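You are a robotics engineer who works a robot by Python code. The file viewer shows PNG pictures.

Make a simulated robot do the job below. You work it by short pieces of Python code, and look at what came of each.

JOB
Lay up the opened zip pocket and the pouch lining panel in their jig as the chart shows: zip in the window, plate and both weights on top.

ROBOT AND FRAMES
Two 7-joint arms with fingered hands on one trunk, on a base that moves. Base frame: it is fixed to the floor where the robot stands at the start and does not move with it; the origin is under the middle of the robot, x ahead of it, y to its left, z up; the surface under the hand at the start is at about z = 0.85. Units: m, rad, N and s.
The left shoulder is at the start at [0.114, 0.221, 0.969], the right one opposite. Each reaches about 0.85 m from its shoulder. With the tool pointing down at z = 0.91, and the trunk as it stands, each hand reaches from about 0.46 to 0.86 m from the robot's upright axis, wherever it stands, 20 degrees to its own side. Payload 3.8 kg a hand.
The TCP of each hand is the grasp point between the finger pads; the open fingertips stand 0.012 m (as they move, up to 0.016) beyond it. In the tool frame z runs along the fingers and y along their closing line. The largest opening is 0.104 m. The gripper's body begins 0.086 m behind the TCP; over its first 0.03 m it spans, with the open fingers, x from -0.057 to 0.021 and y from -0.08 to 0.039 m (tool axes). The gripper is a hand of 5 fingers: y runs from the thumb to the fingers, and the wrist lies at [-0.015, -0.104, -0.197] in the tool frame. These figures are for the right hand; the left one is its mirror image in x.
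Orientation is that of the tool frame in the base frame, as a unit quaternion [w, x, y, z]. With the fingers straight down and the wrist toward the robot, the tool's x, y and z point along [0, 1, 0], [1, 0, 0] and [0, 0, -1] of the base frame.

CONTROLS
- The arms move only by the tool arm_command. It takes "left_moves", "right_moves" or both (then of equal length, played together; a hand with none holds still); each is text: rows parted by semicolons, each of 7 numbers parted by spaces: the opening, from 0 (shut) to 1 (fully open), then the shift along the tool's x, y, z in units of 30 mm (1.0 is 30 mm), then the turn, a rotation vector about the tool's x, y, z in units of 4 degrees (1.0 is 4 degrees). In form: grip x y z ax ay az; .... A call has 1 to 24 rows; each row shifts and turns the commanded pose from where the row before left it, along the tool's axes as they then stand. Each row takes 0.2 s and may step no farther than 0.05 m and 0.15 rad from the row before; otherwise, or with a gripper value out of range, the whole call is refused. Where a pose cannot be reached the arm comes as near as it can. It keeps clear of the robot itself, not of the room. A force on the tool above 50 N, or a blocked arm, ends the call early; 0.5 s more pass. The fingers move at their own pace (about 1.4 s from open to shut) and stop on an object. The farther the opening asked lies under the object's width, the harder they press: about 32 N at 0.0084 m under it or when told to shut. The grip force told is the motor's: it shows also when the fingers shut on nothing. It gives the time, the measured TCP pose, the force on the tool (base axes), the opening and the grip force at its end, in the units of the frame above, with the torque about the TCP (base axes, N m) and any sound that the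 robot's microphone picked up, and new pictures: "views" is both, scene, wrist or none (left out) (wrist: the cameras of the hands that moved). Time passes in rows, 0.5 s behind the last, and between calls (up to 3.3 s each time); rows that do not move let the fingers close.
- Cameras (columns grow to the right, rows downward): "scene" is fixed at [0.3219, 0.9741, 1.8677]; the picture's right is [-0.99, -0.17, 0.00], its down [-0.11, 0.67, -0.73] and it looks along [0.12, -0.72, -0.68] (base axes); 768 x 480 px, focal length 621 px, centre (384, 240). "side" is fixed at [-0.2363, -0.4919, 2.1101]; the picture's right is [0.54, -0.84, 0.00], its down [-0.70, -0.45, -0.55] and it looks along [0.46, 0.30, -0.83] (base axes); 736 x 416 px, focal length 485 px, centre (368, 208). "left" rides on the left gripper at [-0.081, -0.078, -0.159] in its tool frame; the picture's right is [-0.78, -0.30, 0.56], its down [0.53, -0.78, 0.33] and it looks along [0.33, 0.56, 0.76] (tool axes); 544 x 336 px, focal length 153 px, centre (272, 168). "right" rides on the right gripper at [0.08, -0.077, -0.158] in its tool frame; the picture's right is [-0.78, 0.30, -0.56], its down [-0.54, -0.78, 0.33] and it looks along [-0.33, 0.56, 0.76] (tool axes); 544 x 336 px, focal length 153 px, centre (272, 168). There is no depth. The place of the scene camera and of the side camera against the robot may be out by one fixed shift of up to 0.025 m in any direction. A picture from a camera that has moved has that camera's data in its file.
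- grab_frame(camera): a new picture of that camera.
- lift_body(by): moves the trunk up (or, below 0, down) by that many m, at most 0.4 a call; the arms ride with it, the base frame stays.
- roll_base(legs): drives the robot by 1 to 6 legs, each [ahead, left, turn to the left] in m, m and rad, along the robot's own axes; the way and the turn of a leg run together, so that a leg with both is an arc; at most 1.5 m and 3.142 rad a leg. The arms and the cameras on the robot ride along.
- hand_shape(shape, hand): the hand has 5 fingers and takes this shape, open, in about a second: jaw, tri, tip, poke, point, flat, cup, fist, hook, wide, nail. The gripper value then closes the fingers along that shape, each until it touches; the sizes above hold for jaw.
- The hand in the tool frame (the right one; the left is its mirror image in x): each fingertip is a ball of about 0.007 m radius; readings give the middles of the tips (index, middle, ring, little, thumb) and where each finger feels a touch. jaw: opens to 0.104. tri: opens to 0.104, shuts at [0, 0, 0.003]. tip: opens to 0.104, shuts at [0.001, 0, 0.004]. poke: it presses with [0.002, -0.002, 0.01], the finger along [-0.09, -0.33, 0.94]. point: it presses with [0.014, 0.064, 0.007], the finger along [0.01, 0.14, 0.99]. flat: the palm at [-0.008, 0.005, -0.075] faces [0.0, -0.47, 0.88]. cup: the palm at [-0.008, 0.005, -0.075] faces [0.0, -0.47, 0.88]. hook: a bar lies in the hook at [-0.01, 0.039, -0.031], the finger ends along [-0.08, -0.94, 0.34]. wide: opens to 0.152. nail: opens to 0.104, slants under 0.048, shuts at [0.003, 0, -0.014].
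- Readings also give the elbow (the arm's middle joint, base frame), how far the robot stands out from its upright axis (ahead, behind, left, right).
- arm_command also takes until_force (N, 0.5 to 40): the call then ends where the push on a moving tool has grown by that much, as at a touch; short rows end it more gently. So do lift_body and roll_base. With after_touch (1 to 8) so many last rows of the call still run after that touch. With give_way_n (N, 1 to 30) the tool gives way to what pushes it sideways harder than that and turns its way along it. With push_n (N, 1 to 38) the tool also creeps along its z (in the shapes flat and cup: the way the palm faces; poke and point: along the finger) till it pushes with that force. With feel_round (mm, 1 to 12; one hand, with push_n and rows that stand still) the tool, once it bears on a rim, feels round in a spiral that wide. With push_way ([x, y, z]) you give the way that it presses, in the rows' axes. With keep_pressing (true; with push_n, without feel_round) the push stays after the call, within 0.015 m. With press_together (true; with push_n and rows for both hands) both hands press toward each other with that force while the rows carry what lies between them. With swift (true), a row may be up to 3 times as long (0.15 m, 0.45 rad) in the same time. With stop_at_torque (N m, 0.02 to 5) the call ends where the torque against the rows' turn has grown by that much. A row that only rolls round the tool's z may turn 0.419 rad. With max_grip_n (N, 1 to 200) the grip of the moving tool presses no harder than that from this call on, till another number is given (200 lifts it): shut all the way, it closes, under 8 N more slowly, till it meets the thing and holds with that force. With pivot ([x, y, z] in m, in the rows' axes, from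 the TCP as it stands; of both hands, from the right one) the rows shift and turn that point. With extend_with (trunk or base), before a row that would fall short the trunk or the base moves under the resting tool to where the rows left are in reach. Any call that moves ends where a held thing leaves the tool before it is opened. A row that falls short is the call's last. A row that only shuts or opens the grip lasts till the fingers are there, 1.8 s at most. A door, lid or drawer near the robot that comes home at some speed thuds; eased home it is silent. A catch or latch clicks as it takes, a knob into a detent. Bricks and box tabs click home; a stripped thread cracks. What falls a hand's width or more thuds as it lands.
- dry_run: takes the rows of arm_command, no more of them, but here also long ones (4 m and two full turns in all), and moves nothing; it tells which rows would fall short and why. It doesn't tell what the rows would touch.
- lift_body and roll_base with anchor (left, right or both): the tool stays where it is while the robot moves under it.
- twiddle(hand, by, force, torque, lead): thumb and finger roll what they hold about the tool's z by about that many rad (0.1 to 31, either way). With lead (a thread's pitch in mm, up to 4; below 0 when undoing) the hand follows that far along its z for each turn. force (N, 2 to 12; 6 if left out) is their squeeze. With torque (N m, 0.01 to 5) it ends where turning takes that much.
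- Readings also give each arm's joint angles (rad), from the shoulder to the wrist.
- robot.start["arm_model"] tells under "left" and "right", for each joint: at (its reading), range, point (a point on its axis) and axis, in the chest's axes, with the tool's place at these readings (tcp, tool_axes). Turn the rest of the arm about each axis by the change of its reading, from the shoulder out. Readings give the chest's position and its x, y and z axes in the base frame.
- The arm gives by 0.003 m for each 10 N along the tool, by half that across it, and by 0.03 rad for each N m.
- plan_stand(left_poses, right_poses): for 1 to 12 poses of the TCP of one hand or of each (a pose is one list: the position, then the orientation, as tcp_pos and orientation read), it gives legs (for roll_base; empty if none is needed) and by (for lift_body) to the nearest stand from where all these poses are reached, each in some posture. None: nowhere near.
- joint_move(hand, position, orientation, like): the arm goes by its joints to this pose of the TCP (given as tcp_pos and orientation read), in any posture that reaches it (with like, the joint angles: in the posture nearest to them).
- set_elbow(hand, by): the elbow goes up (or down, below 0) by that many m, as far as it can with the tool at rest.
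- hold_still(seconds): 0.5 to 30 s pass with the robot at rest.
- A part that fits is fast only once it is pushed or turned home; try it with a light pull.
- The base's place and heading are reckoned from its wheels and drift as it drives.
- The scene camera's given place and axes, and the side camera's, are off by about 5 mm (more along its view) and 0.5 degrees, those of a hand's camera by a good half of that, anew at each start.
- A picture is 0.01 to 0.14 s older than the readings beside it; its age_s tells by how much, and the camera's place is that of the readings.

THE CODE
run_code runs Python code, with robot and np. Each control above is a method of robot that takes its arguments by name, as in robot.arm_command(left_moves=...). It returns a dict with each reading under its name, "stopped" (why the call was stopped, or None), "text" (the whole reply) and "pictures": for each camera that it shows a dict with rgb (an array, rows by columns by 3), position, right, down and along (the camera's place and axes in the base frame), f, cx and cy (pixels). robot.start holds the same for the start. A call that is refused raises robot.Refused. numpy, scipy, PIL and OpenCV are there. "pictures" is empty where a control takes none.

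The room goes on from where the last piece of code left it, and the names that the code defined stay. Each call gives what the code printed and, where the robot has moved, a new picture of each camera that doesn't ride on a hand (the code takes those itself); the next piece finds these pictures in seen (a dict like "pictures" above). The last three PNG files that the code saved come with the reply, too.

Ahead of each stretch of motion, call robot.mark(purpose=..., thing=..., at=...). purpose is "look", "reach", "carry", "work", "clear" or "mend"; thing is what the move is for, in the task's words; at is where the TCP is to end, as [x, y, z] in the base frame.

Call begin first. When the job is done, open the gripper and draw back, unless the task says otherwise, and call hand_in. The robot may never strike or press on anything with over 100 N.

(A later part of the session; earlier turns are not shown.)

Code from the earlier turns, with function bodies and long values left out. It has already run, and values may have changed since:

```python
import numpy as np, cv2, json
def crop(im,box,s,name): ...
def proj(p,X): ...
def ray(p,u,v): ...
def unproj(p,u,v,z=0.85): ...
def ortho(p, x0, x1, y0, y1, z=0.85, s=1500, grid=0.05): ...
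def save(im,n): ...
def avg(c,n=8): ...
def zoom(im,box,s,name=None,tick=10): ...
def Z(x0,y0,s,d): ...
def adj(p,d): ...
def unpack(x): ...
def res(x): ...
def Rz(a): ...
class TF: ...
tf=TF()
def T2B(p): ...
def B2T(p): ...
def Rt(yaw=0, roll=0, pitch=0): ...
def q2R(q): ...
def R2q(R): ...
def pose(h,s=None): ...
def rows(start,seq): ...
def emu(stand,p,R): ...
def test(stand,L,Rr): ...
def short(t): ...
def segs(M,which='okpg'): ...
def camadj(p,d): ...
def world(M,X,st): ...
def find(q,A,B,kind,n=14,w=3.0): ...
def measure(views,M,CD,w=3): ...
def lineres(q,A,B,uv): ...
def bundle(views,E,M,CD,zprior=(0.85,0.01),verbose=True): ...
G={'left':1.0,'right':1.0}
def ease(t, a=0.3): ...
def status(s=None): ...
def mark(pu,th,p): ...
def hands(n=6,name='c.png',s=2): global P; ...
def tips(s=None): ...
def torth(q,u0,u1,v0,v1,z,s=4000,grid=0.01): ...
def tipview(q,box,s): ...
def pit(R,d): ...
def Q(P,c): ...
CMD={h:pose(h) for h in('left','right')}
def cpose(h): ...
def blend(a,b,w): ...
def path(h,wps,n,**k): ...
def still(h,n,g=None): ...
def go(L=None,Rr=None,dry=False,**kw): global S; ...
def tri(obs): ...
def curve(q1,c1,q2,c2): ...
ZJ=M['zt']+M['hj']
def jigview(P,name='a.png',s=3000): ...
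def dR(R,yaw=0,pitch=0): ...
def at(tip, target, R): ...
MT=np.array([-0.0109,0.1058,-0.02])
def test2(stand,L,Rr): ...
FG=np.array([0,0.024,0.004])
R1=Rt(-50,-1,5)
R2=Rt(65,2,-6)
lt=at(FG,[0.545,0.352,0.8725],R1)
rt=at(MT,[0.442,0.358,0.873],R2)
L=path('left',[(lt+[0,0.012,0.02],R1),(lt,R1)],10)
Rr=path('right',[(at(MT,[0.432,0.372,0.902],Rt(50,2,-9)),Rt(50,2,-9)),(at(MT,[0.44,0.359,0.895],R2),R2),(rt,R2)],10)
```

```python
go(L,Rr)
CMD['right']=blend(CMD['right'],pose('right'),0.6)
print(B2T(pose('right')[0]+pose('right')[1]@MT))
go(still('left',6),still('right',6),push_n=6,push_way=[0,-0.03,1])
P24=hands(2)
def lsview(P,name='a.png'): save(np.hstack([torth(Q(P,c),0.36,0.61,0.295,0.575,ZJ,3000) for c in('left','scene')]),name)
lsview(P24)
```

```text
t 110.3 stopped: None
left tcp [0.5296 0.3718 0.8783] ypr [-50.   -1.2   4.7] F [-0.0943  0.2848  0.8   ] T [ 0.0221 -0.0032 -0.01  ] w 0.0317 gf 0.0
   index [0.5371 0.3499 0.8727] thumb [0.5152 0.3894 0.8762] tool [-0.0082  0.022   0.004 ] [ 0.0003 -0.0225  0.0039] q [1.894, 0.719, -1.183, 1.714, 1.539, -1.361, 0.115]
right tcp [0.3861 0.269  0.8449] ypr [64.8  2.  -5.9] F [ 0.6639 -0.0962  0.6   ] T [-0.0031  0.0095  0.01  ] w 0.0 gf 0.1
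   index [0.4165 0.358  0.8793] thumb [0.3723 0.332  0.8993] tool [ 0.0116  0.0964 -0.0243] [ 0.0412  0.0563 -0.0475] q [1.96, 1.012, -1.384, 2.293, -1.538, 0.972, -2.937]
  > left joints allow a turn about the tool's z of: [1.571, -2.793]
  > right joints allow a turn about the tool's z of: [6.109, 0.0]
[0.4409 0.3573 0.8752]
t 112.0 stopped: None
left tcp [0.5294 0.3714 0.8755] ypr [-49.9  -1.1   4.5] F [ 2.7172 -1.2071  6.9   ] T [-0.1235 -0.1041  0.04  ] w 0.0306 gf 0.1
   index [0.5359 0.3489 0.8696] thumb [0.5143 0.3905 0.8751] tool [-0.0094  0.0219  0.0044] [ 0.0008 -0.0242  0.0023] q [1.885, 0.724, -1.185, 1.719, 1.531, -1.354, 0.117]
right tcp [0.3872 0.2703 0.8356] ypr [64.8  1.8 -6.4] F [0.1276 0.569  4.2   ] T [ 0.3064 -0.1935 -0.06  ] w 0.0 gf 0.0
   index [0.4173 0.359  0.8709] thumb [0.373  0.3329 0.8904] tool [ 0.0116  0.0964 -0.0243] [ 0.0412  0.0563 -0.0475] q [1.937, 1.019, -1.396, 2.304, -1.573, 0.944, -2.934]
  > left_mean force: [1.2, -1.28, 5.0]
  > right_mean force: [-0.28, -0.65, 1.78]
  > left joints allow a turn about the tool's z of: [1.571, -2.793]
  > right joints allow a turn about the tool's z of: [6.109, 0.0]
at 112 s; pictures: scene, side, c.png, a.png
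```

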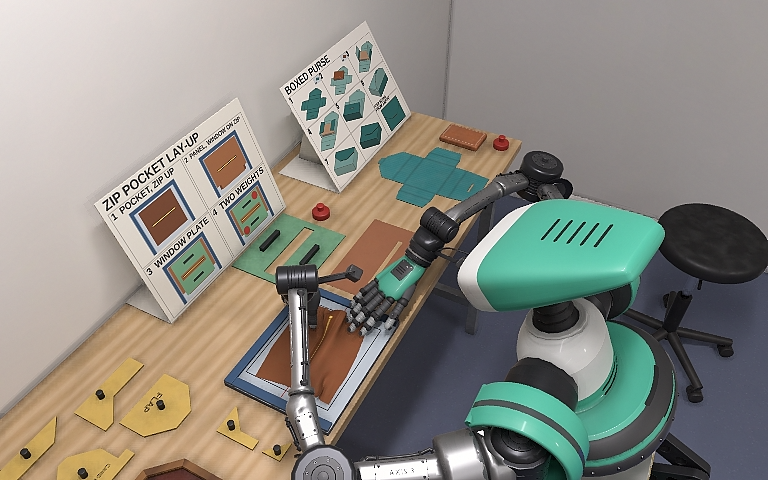

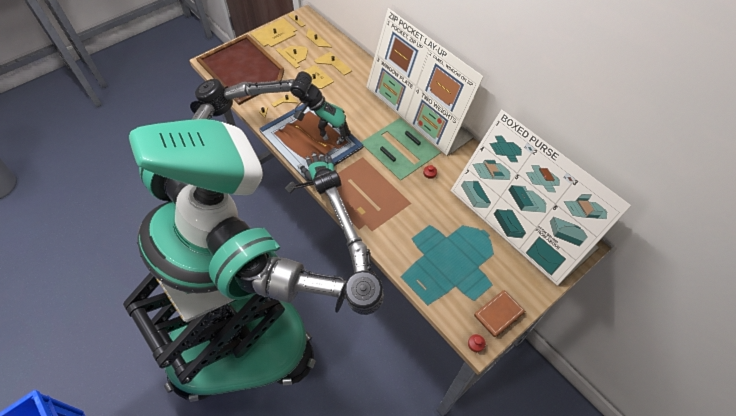

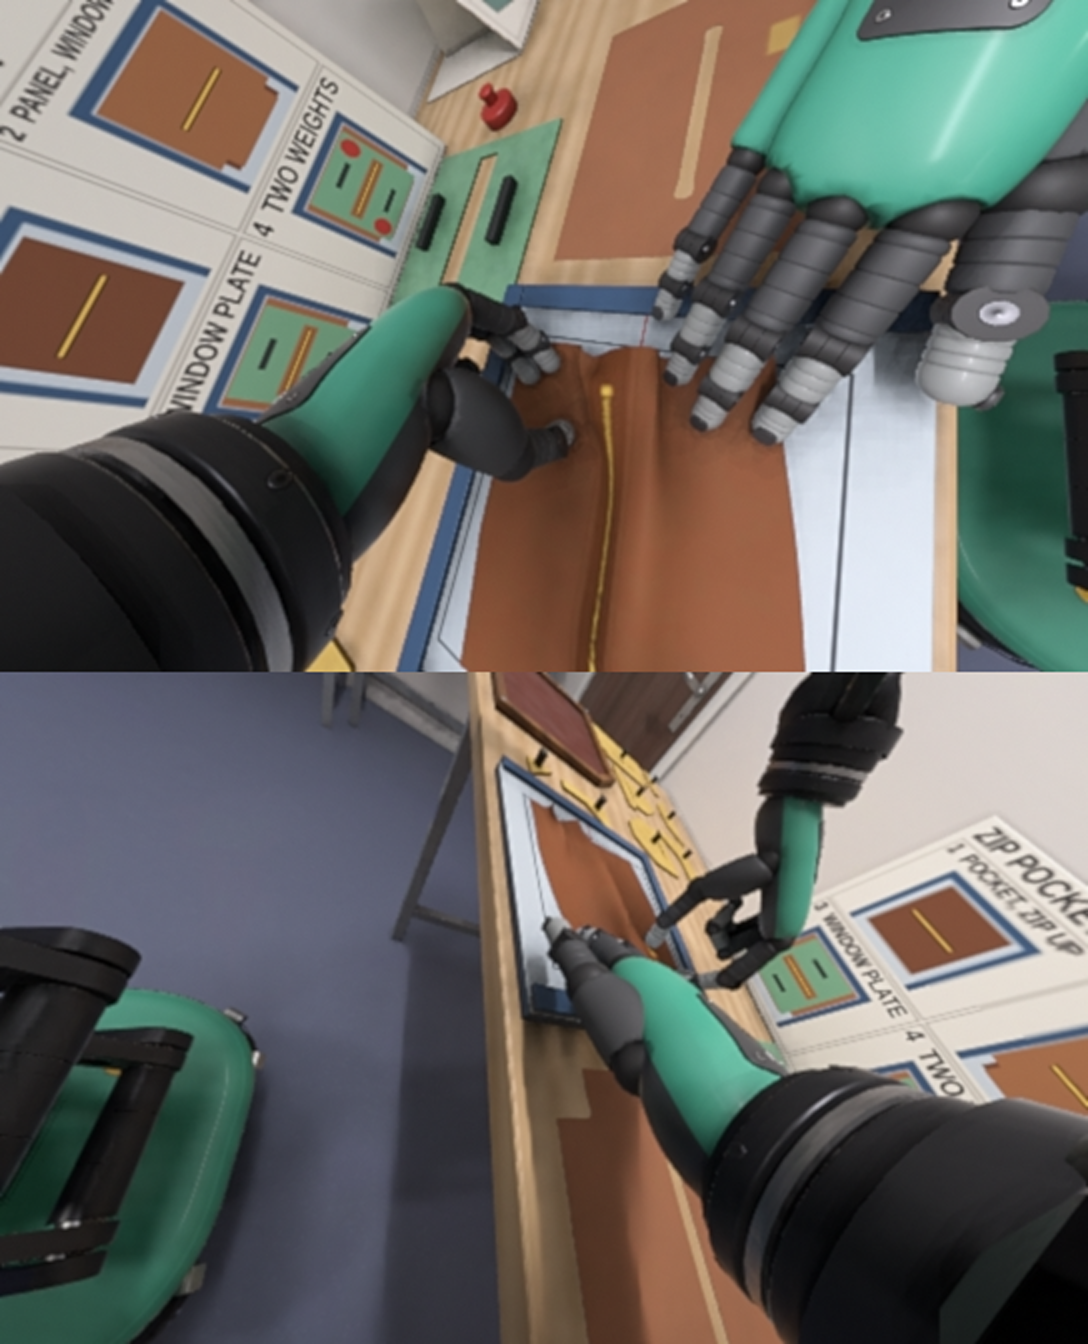

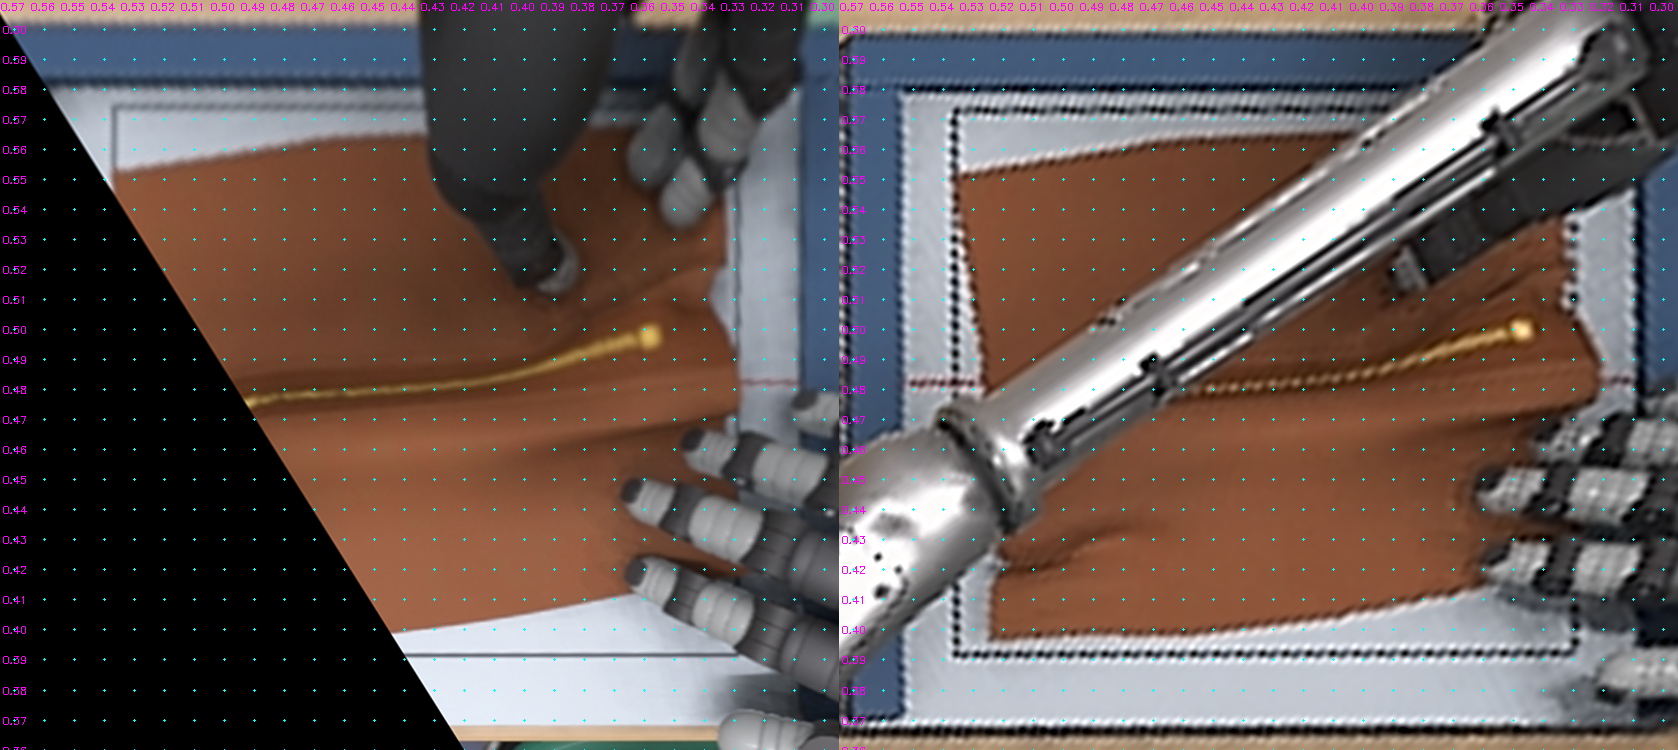

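```python
CMD['right']=(pose('right')[0]+[0,0,-0.001],CMD['right'][1])
pr=B2T(CMD['right'][0]); mark('mend','zip pocket',pr+[-0.036,0,0])
Rr=still('right',1)+path('right',[(pr+[-0.036,0.001,0],CMD['right'][1])],12)
go(None,Rr,push_n=6,push_way=[0,-0.1,1])
P25=hands(2); lsview(P25)
save(zoom(P25['left']['rgb'],(250,140,450,290),6,tick=20),'b.png')
```

```text
t 115.1 stopped: None
left tcp [0.5288 0.3708 0.8755] ypr [-50.1  -1.2   4.7] F [-0.3194 -1.5805  6.1   ] T [-0.1172 -0.0915 -0.02  ] w 0.0306 gf 0.1
   index [0.5353 0.3483 0.8695] thumb [0.5138 0.39   0.8752] tool [-0.0094  0.0219  0.0044] [ 0.0008 -0.0242  0.0023] q [1.885, 0.723, -1.185, 1.721, 1.534, -1.356, 0.115]
right tcp [0.3546 0.2719 0.8355] ypr [64.   1.6 -7.2] F [4.3643 0.181  6.6   ] T [ 0.5309 -0.2034 -0.43  ] w 0.0 gf 0.1
   index [0.3856 0.3599 0.8719] thumb [0.3408 0.3342 0.8908] tool [ 0.0116  0.0964 -0.0243] [ 0.0412  0.0563 -0.0475] q [1.934, 1.068, -1.384, 2.431, -1.634, 0.942, -2.82]
  > right_touch: [-, [-0.0117, 0.1052, -0.0142], -, -, -]
  > right joints allow a turn about the tool's z of: [0.349, 0.0]
at 115 s; pictures: scene, side, c.png, a.png, b.png
```

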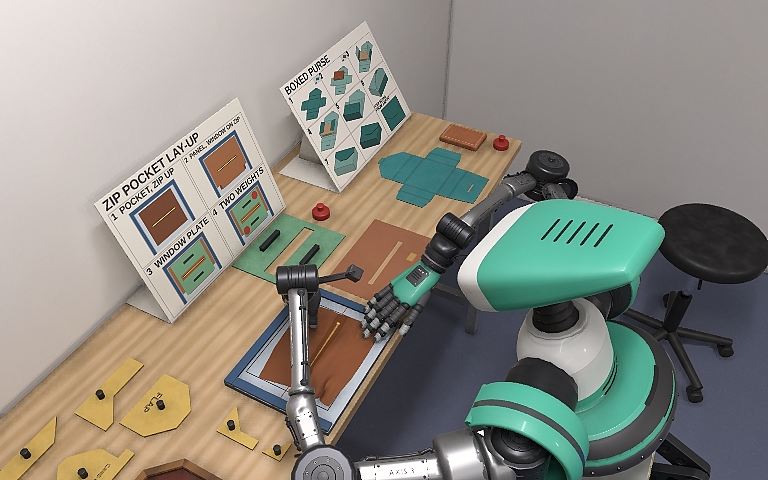

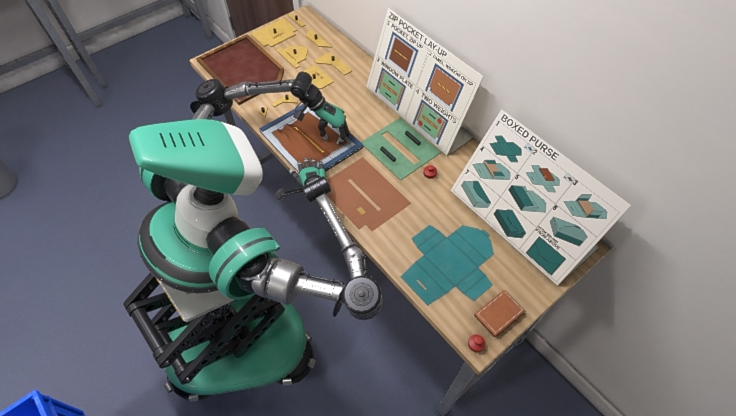

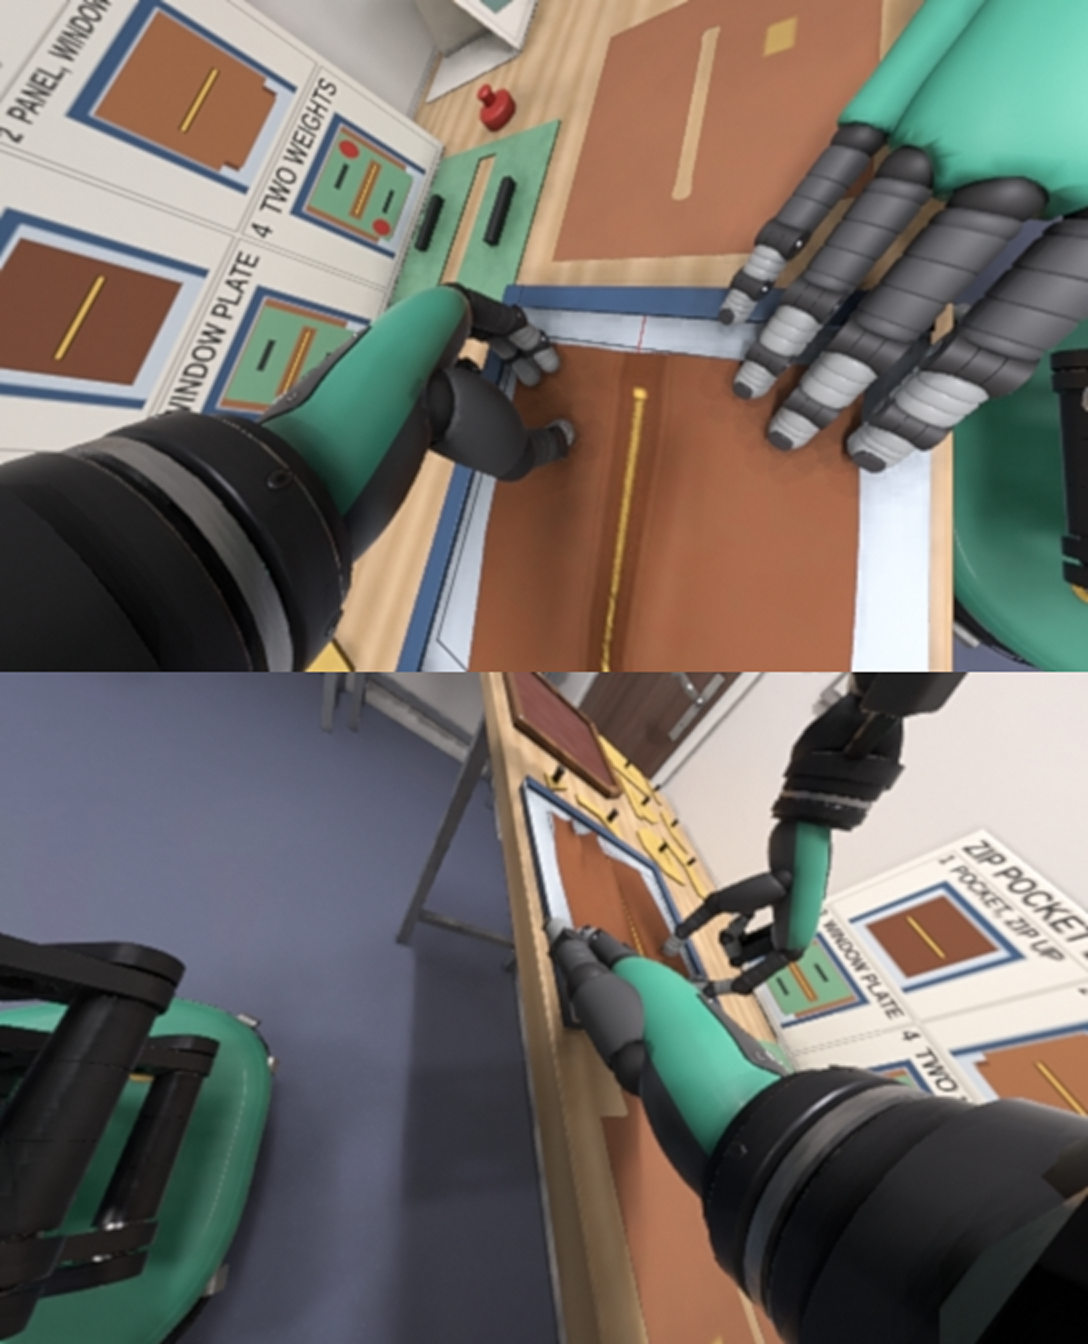

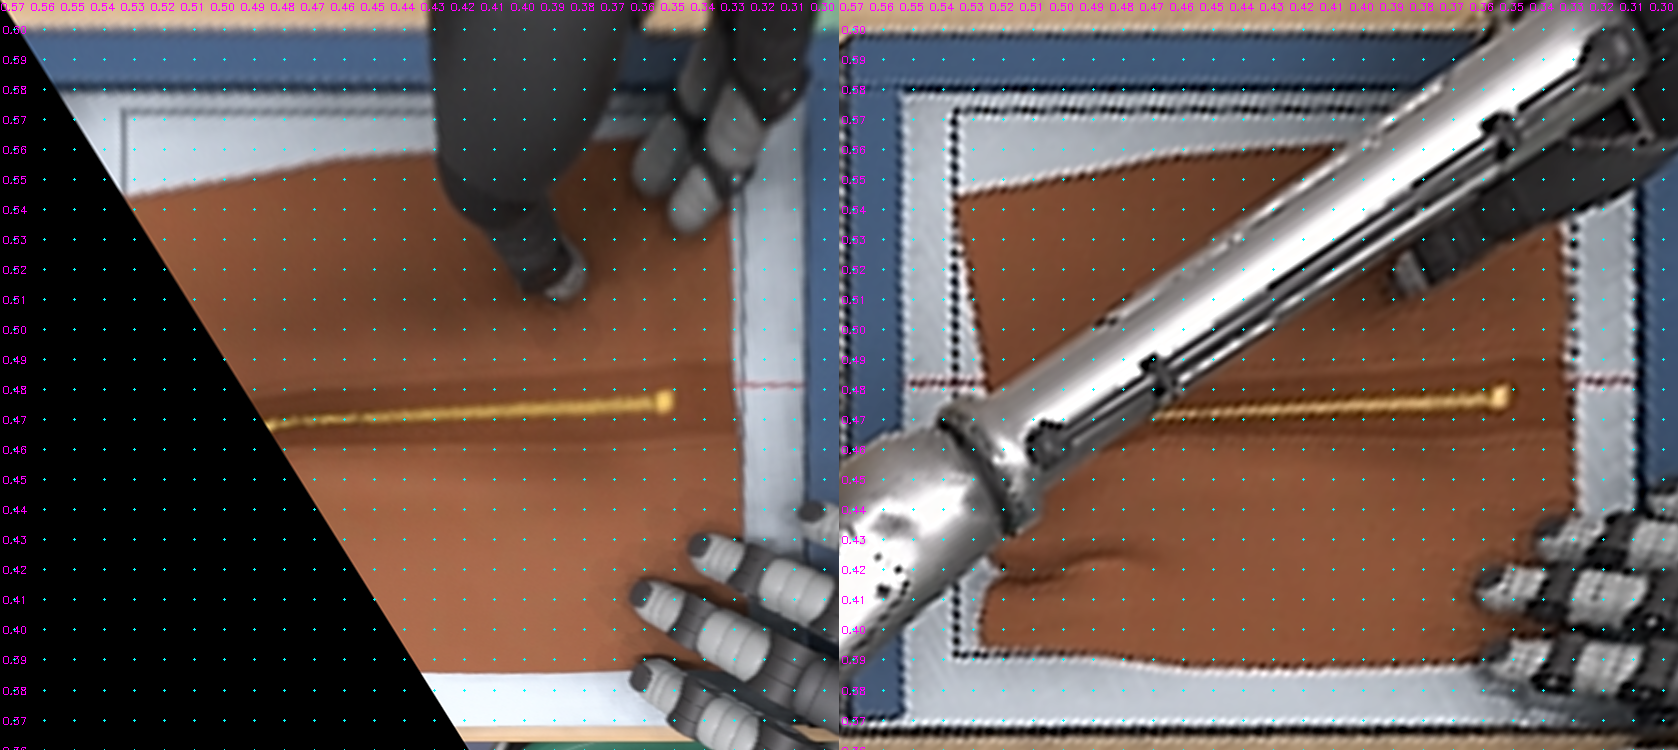

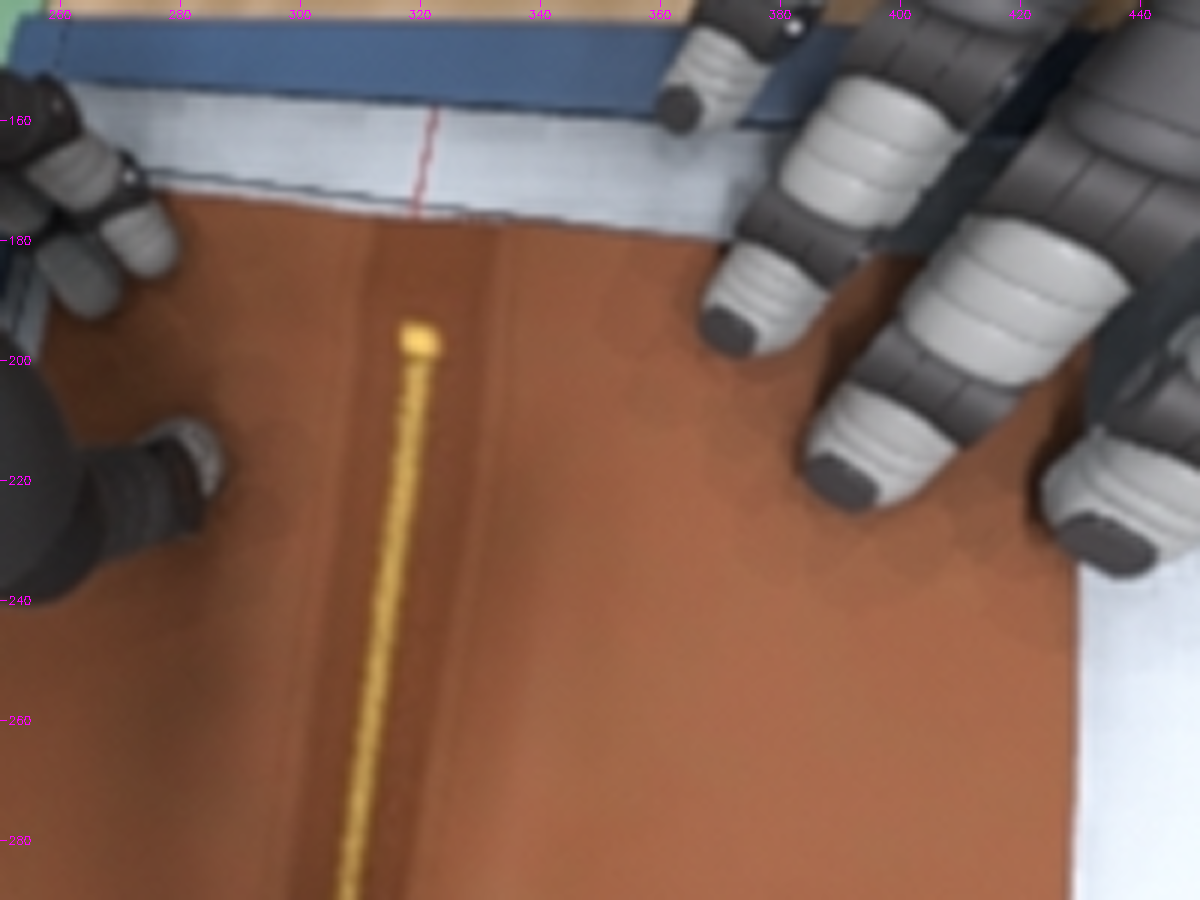

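```python
CMD['right']=(pose('right')[0]+Rz(tf.th)@[-0.001,0,-0.0015],CMD['right'][1])
pl=B2T(CMD['left'][0]); pr=B2T(CMD['right'][0])
MTL=MT*[-1,1,1]; R1=Rt(-70,-2,-8); R2=Rt(30,2,-10)
lt=at(MTL,[0.50,0.505,0.8725],R1); print(lt)
mark('mend','zip pocket',at(MT,[0.406,0.512,0.89],R2))
L=path('left',[(pl+[0,0,0.012],CMD['left'][1]),([0.525,0.42,0.915],Rt(-54,-1,2)),([0.485,0.55,0.92],Rt(-66,-2,-5)),([lt[0],lt[1],0.905],R1)],22,a=0.2)
Rr=still('right',4)+path('right',[(pr+[0.010,0.001,0],CMD['right'][1])],5)
st=Rr[-1][1:]; p1=B2T(st[0])
Rr+=path('right',[(p1+[0,0,0.014],Rt(64,2,-6)),(at(MT,[0.425,0.41,0.897],Rt(52,2,-8)),Rt(52,2,-8)),(at(MT,[0.41,0.508,0.893],R2),R2)],15,start=st,a=0.25)
L+=[L[-1]]*2
go(L,Rr,dry=True)
```

```text
[0.4537 0.5967 0.8384]
left max step 0.0181
right max step 0.0236
every row is in reach
at 115 s; pictures: scene, side
```

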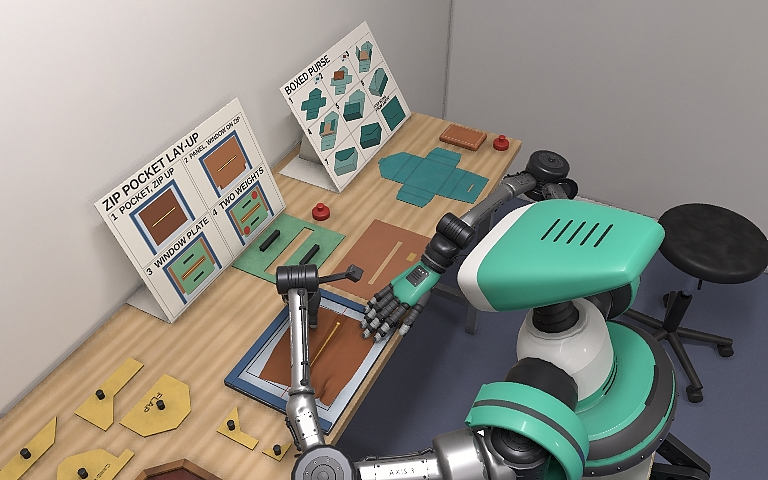

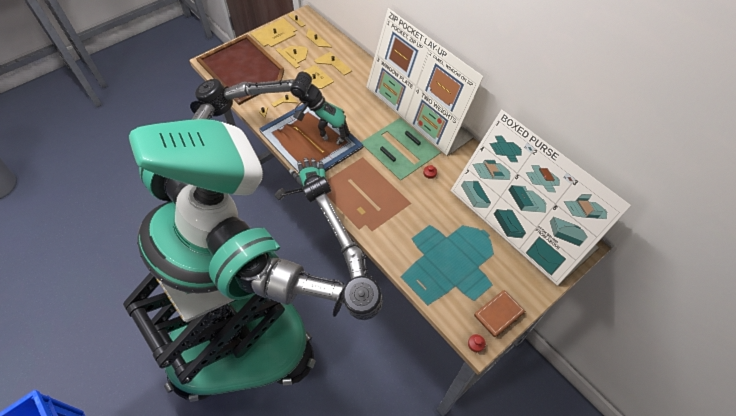

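```python
go(L,Rr)
S=robot.hand_shape(shape='flat',hand='left'); G['left']=1.0
status(); print(S['left_fingertips'])
P26=hands(2)
def allview(P,name='a.png',cs=('left','right','scene','side'),s=2600,z=None):
    I=[torth(Q(P,c),0.36,0.61,0.295,0.575,z or ZJ,s) for c in cs]
    save(np.vstack([np.hstack(I[:2]),np.hstack(I[2:])]) if len(I)==4 else np.hstack(I),name)
allview(P26)
```

```text
t 120.3 stopped: None
left tcp [0.4531 0.596  0.904 ] ypr [-69.9  -2.   -7.8] F [-0.1264  0.0635  0.1   ] T [-0.0126  0.038   0.01  ] w 0.0314 gf 0.0
   index [0.4531 0.5722 0.9032] thumb [0.4455 0.6185 0.8984] tool [-0.0082  0.022   0.0041] [ 0.0008 -0.0242  0.0023] q [1.649, 1.396, -0.899, 1.759, 2.185, -1.428, -0.785]
right tcp [0.3143 0.4688 0.8535] ypr [30.   1.9 -9.9] F [ 0.2842 -0.2219  0.5   ] T [-0.0253  0.0127  0.01  ] w 0.0 gf 0.1
   index [0.3878 0.523  0.8944] thumb [0.3356 0.5265 0.9113] tool [ 0.0116  0.0964 -0.0243] [ 0.0412  0.0563 -0.0475] q [2.178, 0.08, -1.487, 2.161, -2.147, 1.515, -1.52]
  > left joints allow a turn about the tool's z of: [1.047, -3.84]
  > right joints allow a turn about the tool's z of: [5.236, -1.047]
t 121.2 stopped: None
left tcp [0.4531 0.5959 0.904 ] ypr [-69.9  -2.   -7.8] F [ 0.1892 -0.2534  0.1   ] T [0.0095 0.0031 0.03  ] w 0.0959 gf 0.0
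   index [0.4738 0.5092 0.9366] thumb [0.4279 0.5368 0.9585] tool [-0.0116  0.0921 -0.0199] [-0.0459  0.0536 -0.0461] q [1.649, 1.396, -0.899, 1.759, 2.185, -1.429, -0.785]
right tcp [0.3145 0.4687 0.8537] ypr [30.   1.9 -9.9] F [-0.5683  0.4439 -0.3   ] T [-0.0031  0.0095 -0.04  ] w 0.0 gf 0.1
   index [0.388  0.523  0.8946] thumb [0.3358 0.5264 0.9115] tool [ 0.0116  0.0964 -0.0243] [ 0.0412  0.0563 -0.0475] q [2.178, 0.082, -1.487, 2.162, -2.147, 1.513, -1.52]
[[-0.0116, 0.0921, -0.0199], [0.0102, 0.1031, -0.0162], [0.034, 0.0886, -0.0151], [0.056, 0.0686, -0.0303], [-0.0459, 0.0536, -0.0461]]
at 121 s; pictures: scene, side, c.png, a.png
```

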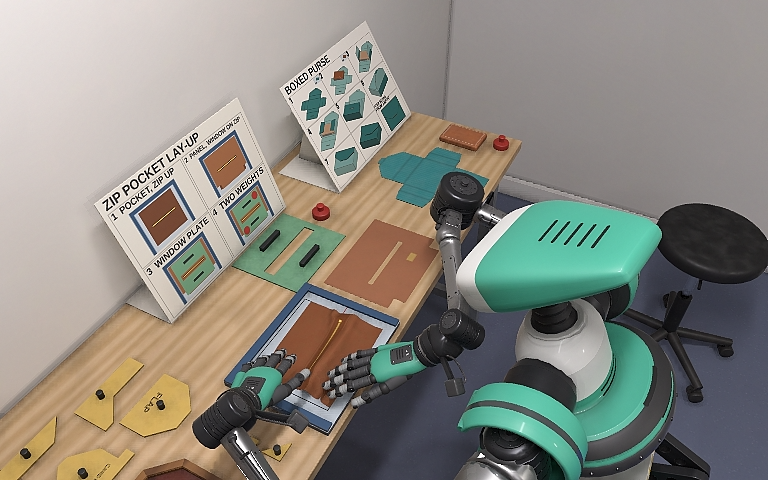

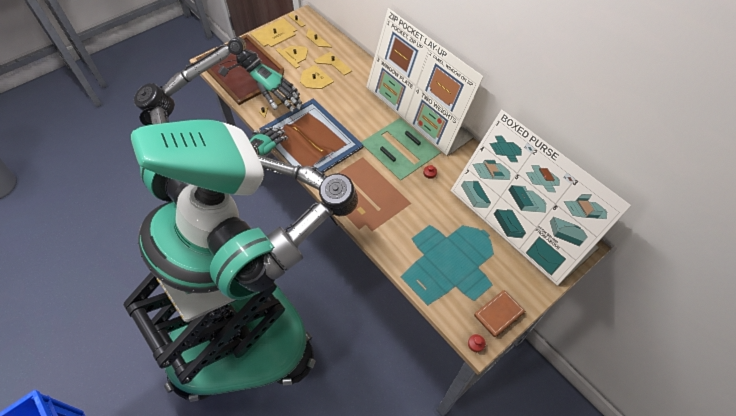

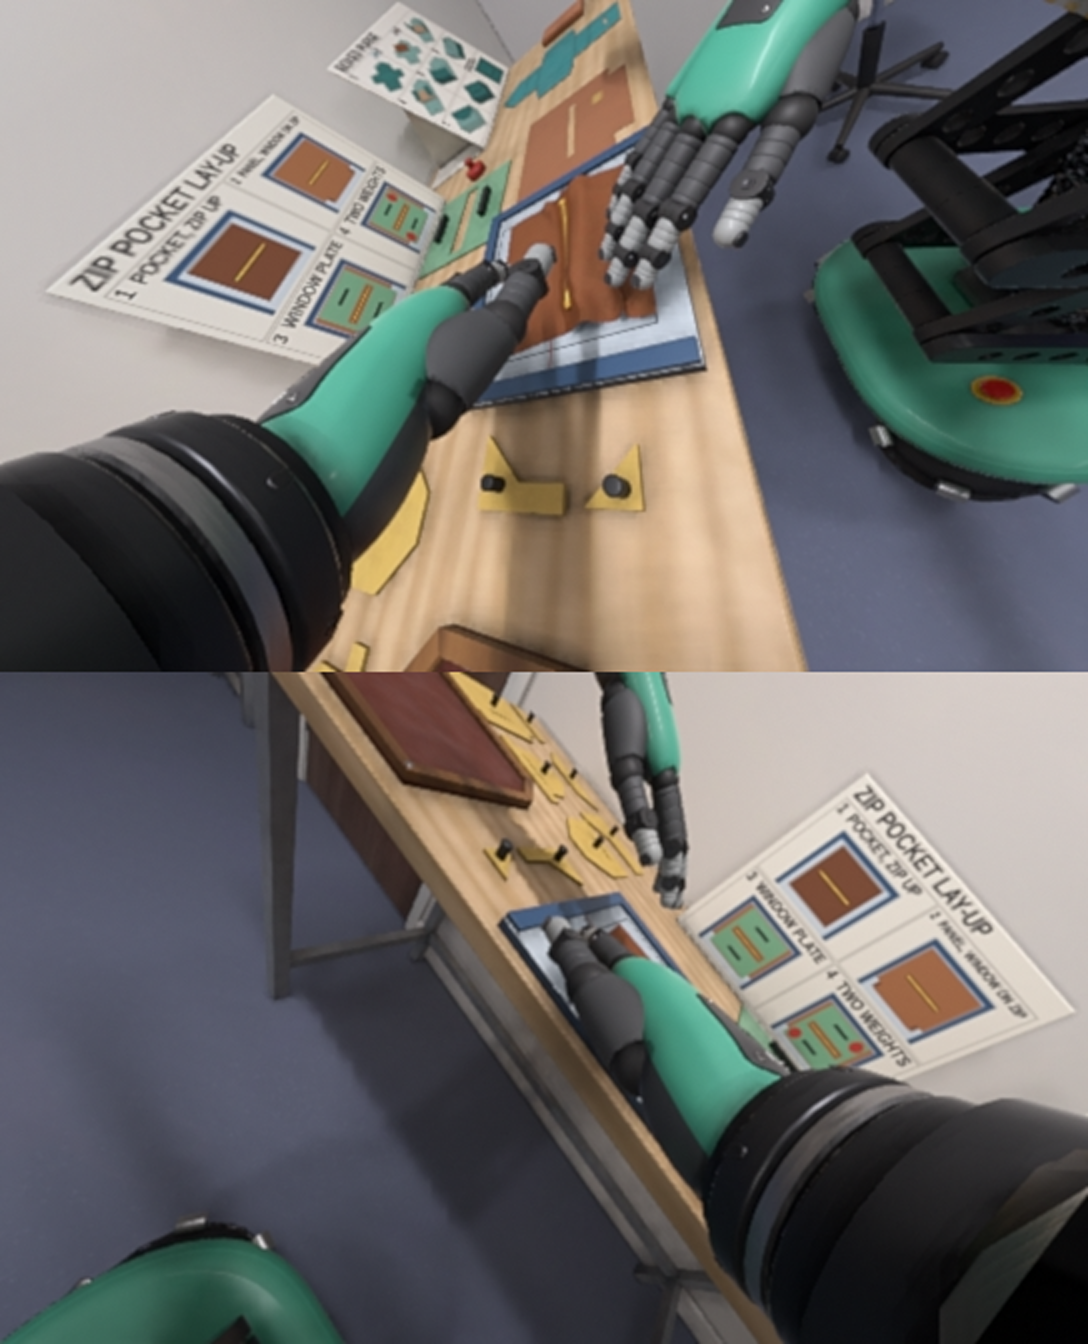

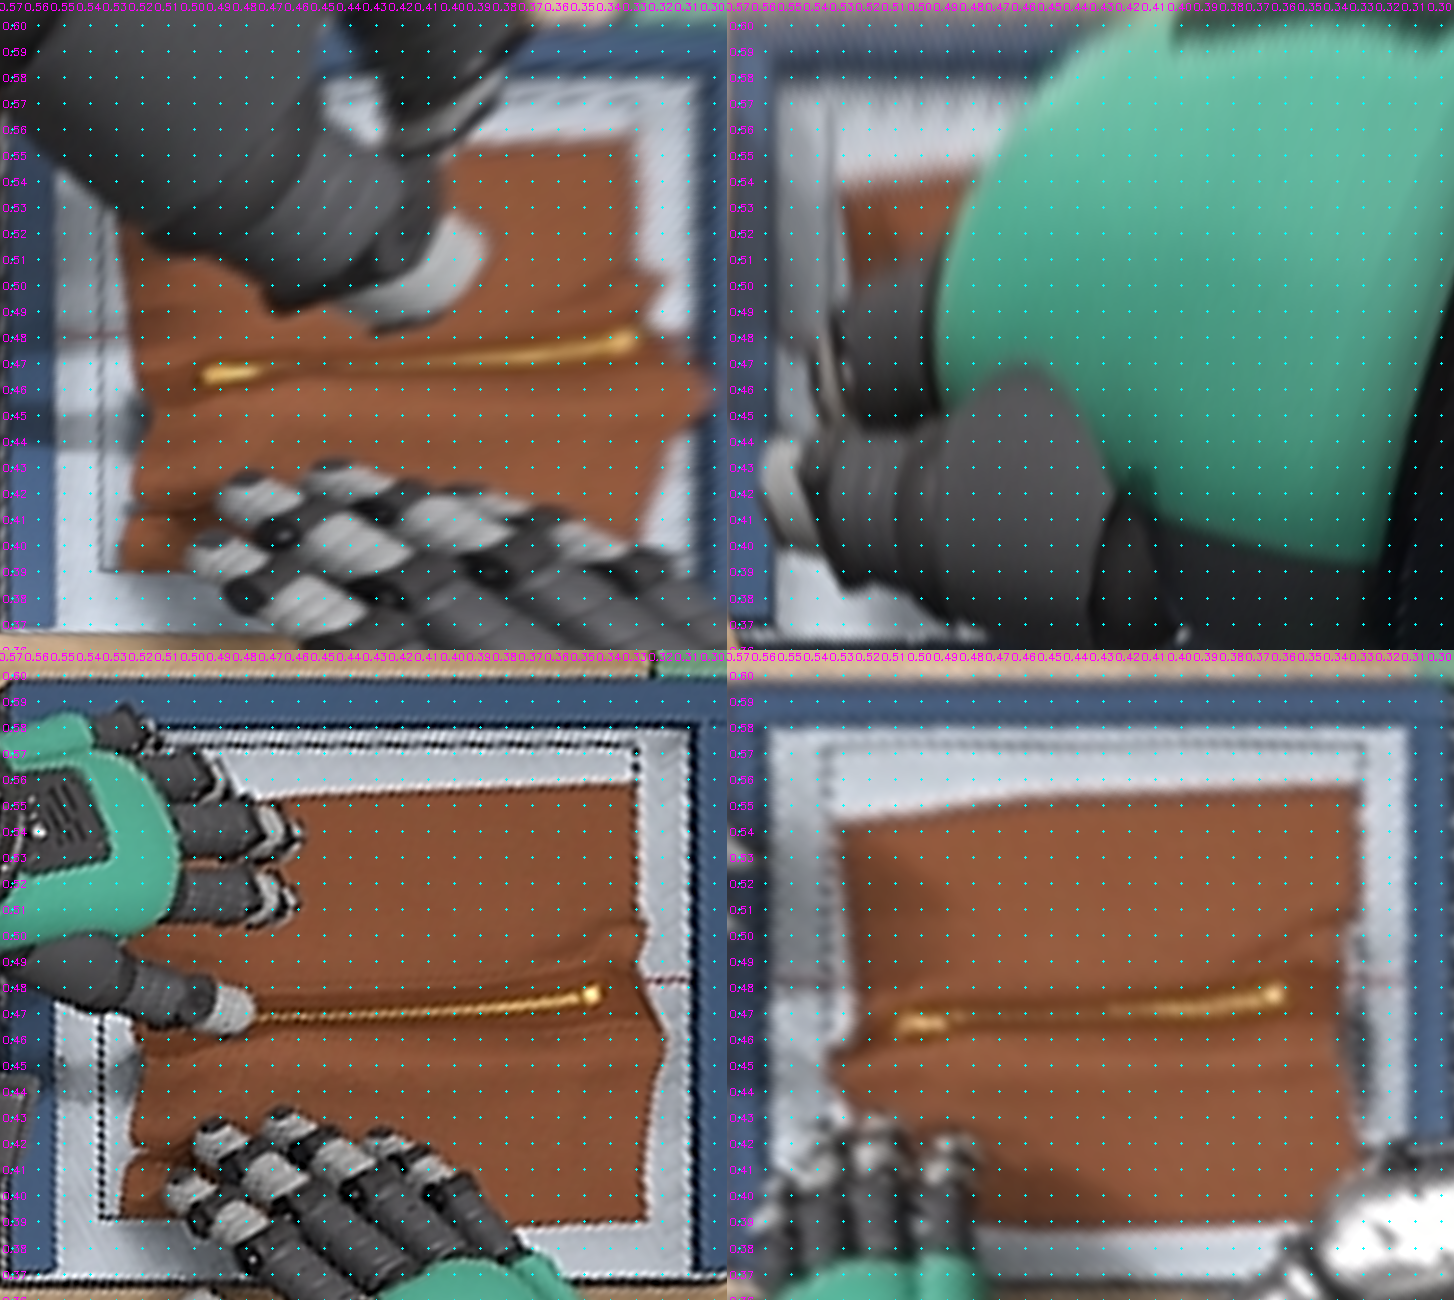

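```python
R1=Rt(-70,-2,-9); R2=Rt(30,2,-10)
lt=at(MTL,[0.503,0.502,0.8715],R1); rt=at(MT,[0.404,0.512,0.8715],R2)
mark('mend','zip pocket',lt+[0.035,0.003,-0.003])
go(path('left',[(lt,R1)],7),path('right',[(rt,R2)],7))
go(still('left',6),still('right',6),push_n=6,push_way=[0,-0.16,1])
for h in('left','right'): CMD[h]=(pose(h)[0]+[0,0,-0.001],CMD[h][1])
P27=hands(2); allview(P27,cs=('left','side'))
```

```text
t 123.1 stopped: None
left tcp [0.4564 0.5925 0.8349] ypr [-69.9  -1.9  -8.7] F [-0.0308  0.4112 -0.8   ] T [0.0158 0.0158 0.    ] w 0.0959 gf 0.1
   index [0.4784 0.5033 0.8754] thumb [0.4377 0.5325 0.8911] tool [-0.0113  0.0963 -0.0259] [-0.04    0.0576 -0.0468] q [1.497, 1.452, -0.955, 1.812, 2.199, -1.255, -0.916]
right tcp [0.3094 0.472  0.8312] ypr [ 30.    1.9 -10. ] F [-1.1065  0.1603  0.6   ] T [ 0.0284 -0.0538 -0.02  ] w 0.0 gf 0.0
   index [0.3829 0.5262 0.8722] thumb [0.3307 0.5296 0.8891] tool [ 0.0116  0.0964 -0.0243] [ 0.0412  0.0563 -0.0475] q [2.157, 0.056, -1.543, 2.173, -2.201, 1.506, -1.471]
  > left joints allow a turn about the tool's z of: [2.269, -3.665]
  > right joints allow a turn about the tool's z of: [0.524, -1.047]
t 124.8 stopped: None
left tcp [0.4564 0.5938 0.8296] ypr [-69.9  -1.8 -10. ] F [-0.3464  0.728   4.6   ] T [-0.497  -0.2488  0.04  ] w 0.0959 gf 0.0
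   index [0.4781 0.5055 0.8721] thumb [0.4372 0.5349 0.8869] tool [-0.0113  0.0963 -0.0259] [-0.04    0.0576 -0.0468] q [1.475, 1.466, -0.96, 1.817, 2.222, -1.222, -0.948]
right tcp [0.3083 0.4718 0.8277] ypr [ 30.    1.7 -11.2] F [-1.4862  0.0346  4.5   ] T [ 0.1856 -0.4968 -0.01  ] w 0.0 gf 0.1
   index [0.381  0.5257 0.8706] thumb [0.3285 0.529  0.8864] tool [ 0.0116  0.0964 -0.0243] [ 0.0412  0.0563 -0.0475] q [2.154, 0.051, -1.564, 2.183, -2.236, 1.506, -1.45]
  > left_mean force: [-0.09, 1.03, 2.78]
  > right_mean force: [-0.73, -0.09, 3.05]
  > left joints allow a turn about the tool's z of: [2.269, -3.665]
  > right joints allow a turn about the tool's z of: [0.349, -1.047]
at 125 s; pictures: scene, side, c.png, a.png
```

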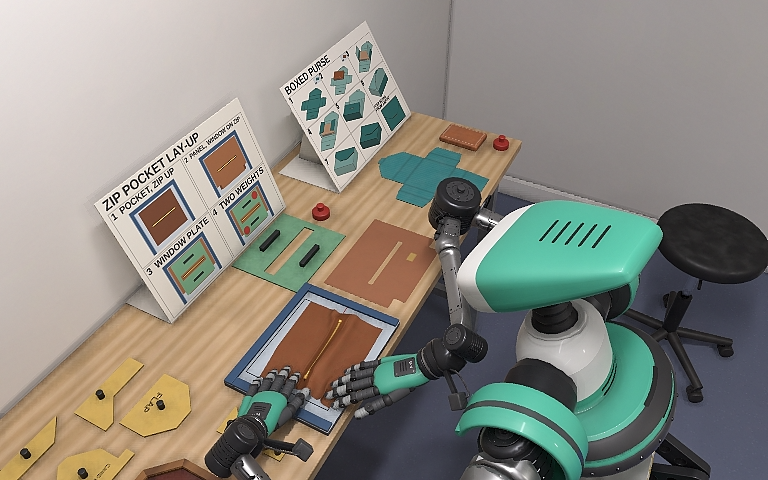

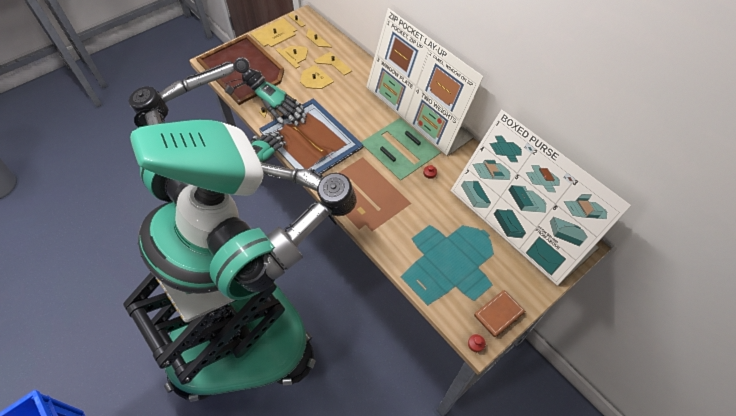

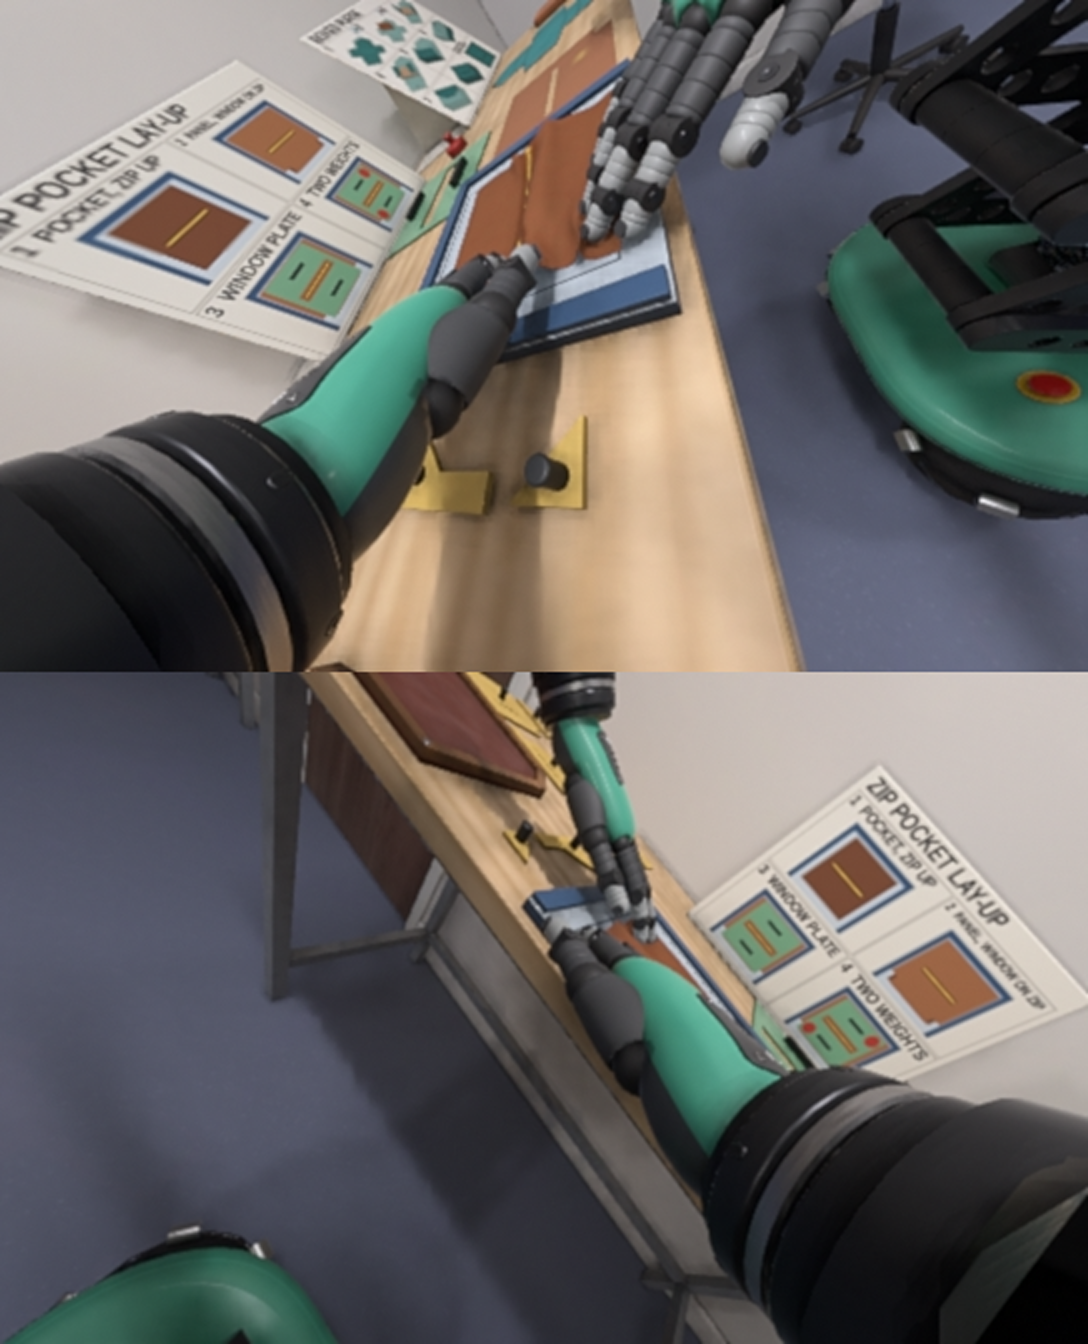

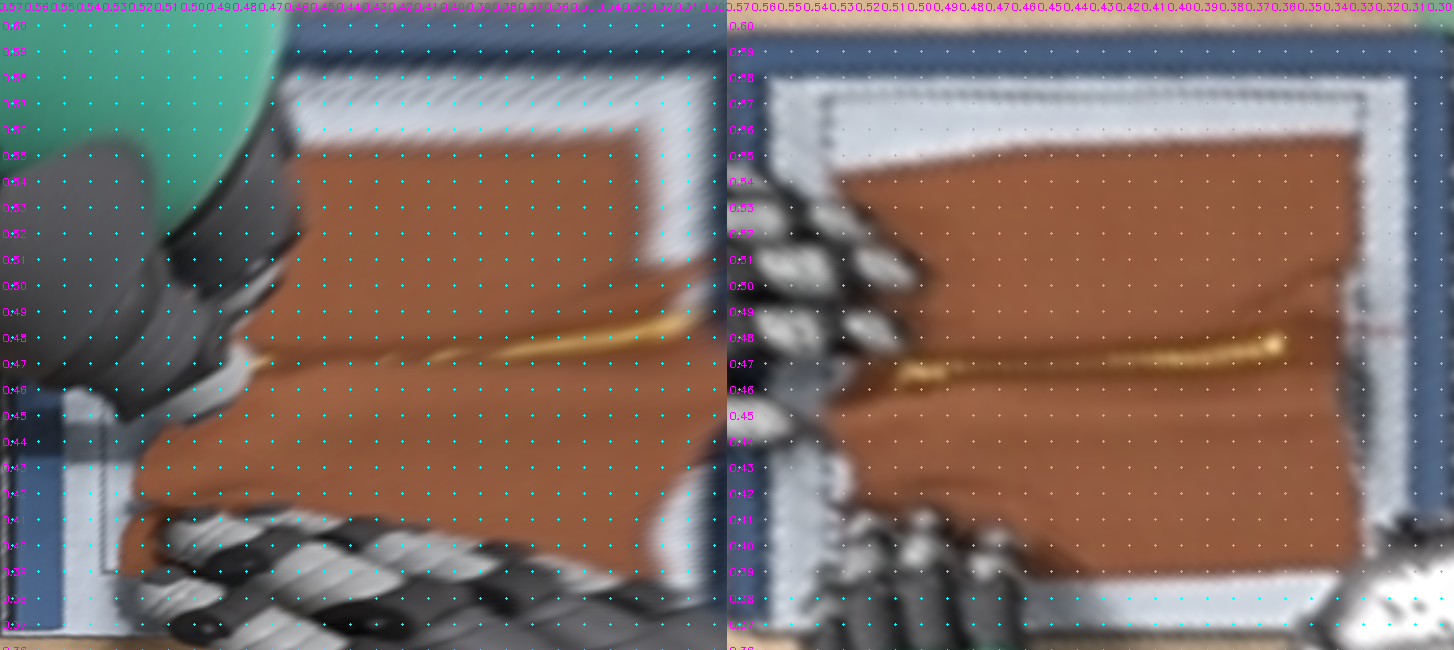

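```python
for h,R in(('left',R1),('right',R2)): CMD[h]=(CMD[h][0],R)
pl=B2T(CMD['left'][0])
L=still('left',1)+path('left',[(pl+[0.038,0.004,0],CMD['left'][1])],12)
go(L,still('right',13),push_n=6,push_way=[0,-0.16,1])
for h in('left','right'): CMD[h]=(pose(h)[0]+[0,0,-0.001],CMD[h][1])
P28=hands(2); allview(P28)
```

```text
t 127.9 stopped: None
left tcp [0.4907 0.5957 0.8311] ypr [-71.3  -1.4 -10.3] F [-6.3868  0.5187  6.6   ] T [-0.5986 -0.451  -0.61  ] w 0.0959 gf 0.0
   index [0.5098 0.5071 0.8741] thumb [0.4696 0.5377 0.8884] tool [-0.0113  0.0963 -0.0259] [-0.04    0.0576 -0.0468] q [1.503, 1.319, -0.942, 1.653, 2.162, -1.3, -0.97]
right tcp [0.3103 0.4734 0.8279] ypr [ 29.9   1.8 -11.4] F [3.1642 0.9424 5.9   ] T [ 0.1888 -0.4747 -0.1   ] w 0.0 gf 0.1
   index [0.3829 0.5271 0.8712] thumb [0.3303 0.5304 0.8869] tool [ 0.0116  0.0964 -0.0243] [ 0.0412  0.0563 -0.0475] q [2.155, 0.049, -1.564, 2.178, -2.239, 1.506, -1.449]
  > left_touch: [-, [0.0085, 0.1054, -0.0126], -, -, -]
  > right_touch: [-, [-0.011, 0.1046, -0.0141], -, -, -]
  > left joints allow a turn about the tool's z of: [2.094, -3.84]
  > right joints allow a turn about the tool's z of: [0.349, -1.047]
at 128 s; pictures: scene, side, c.png, a.png
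```

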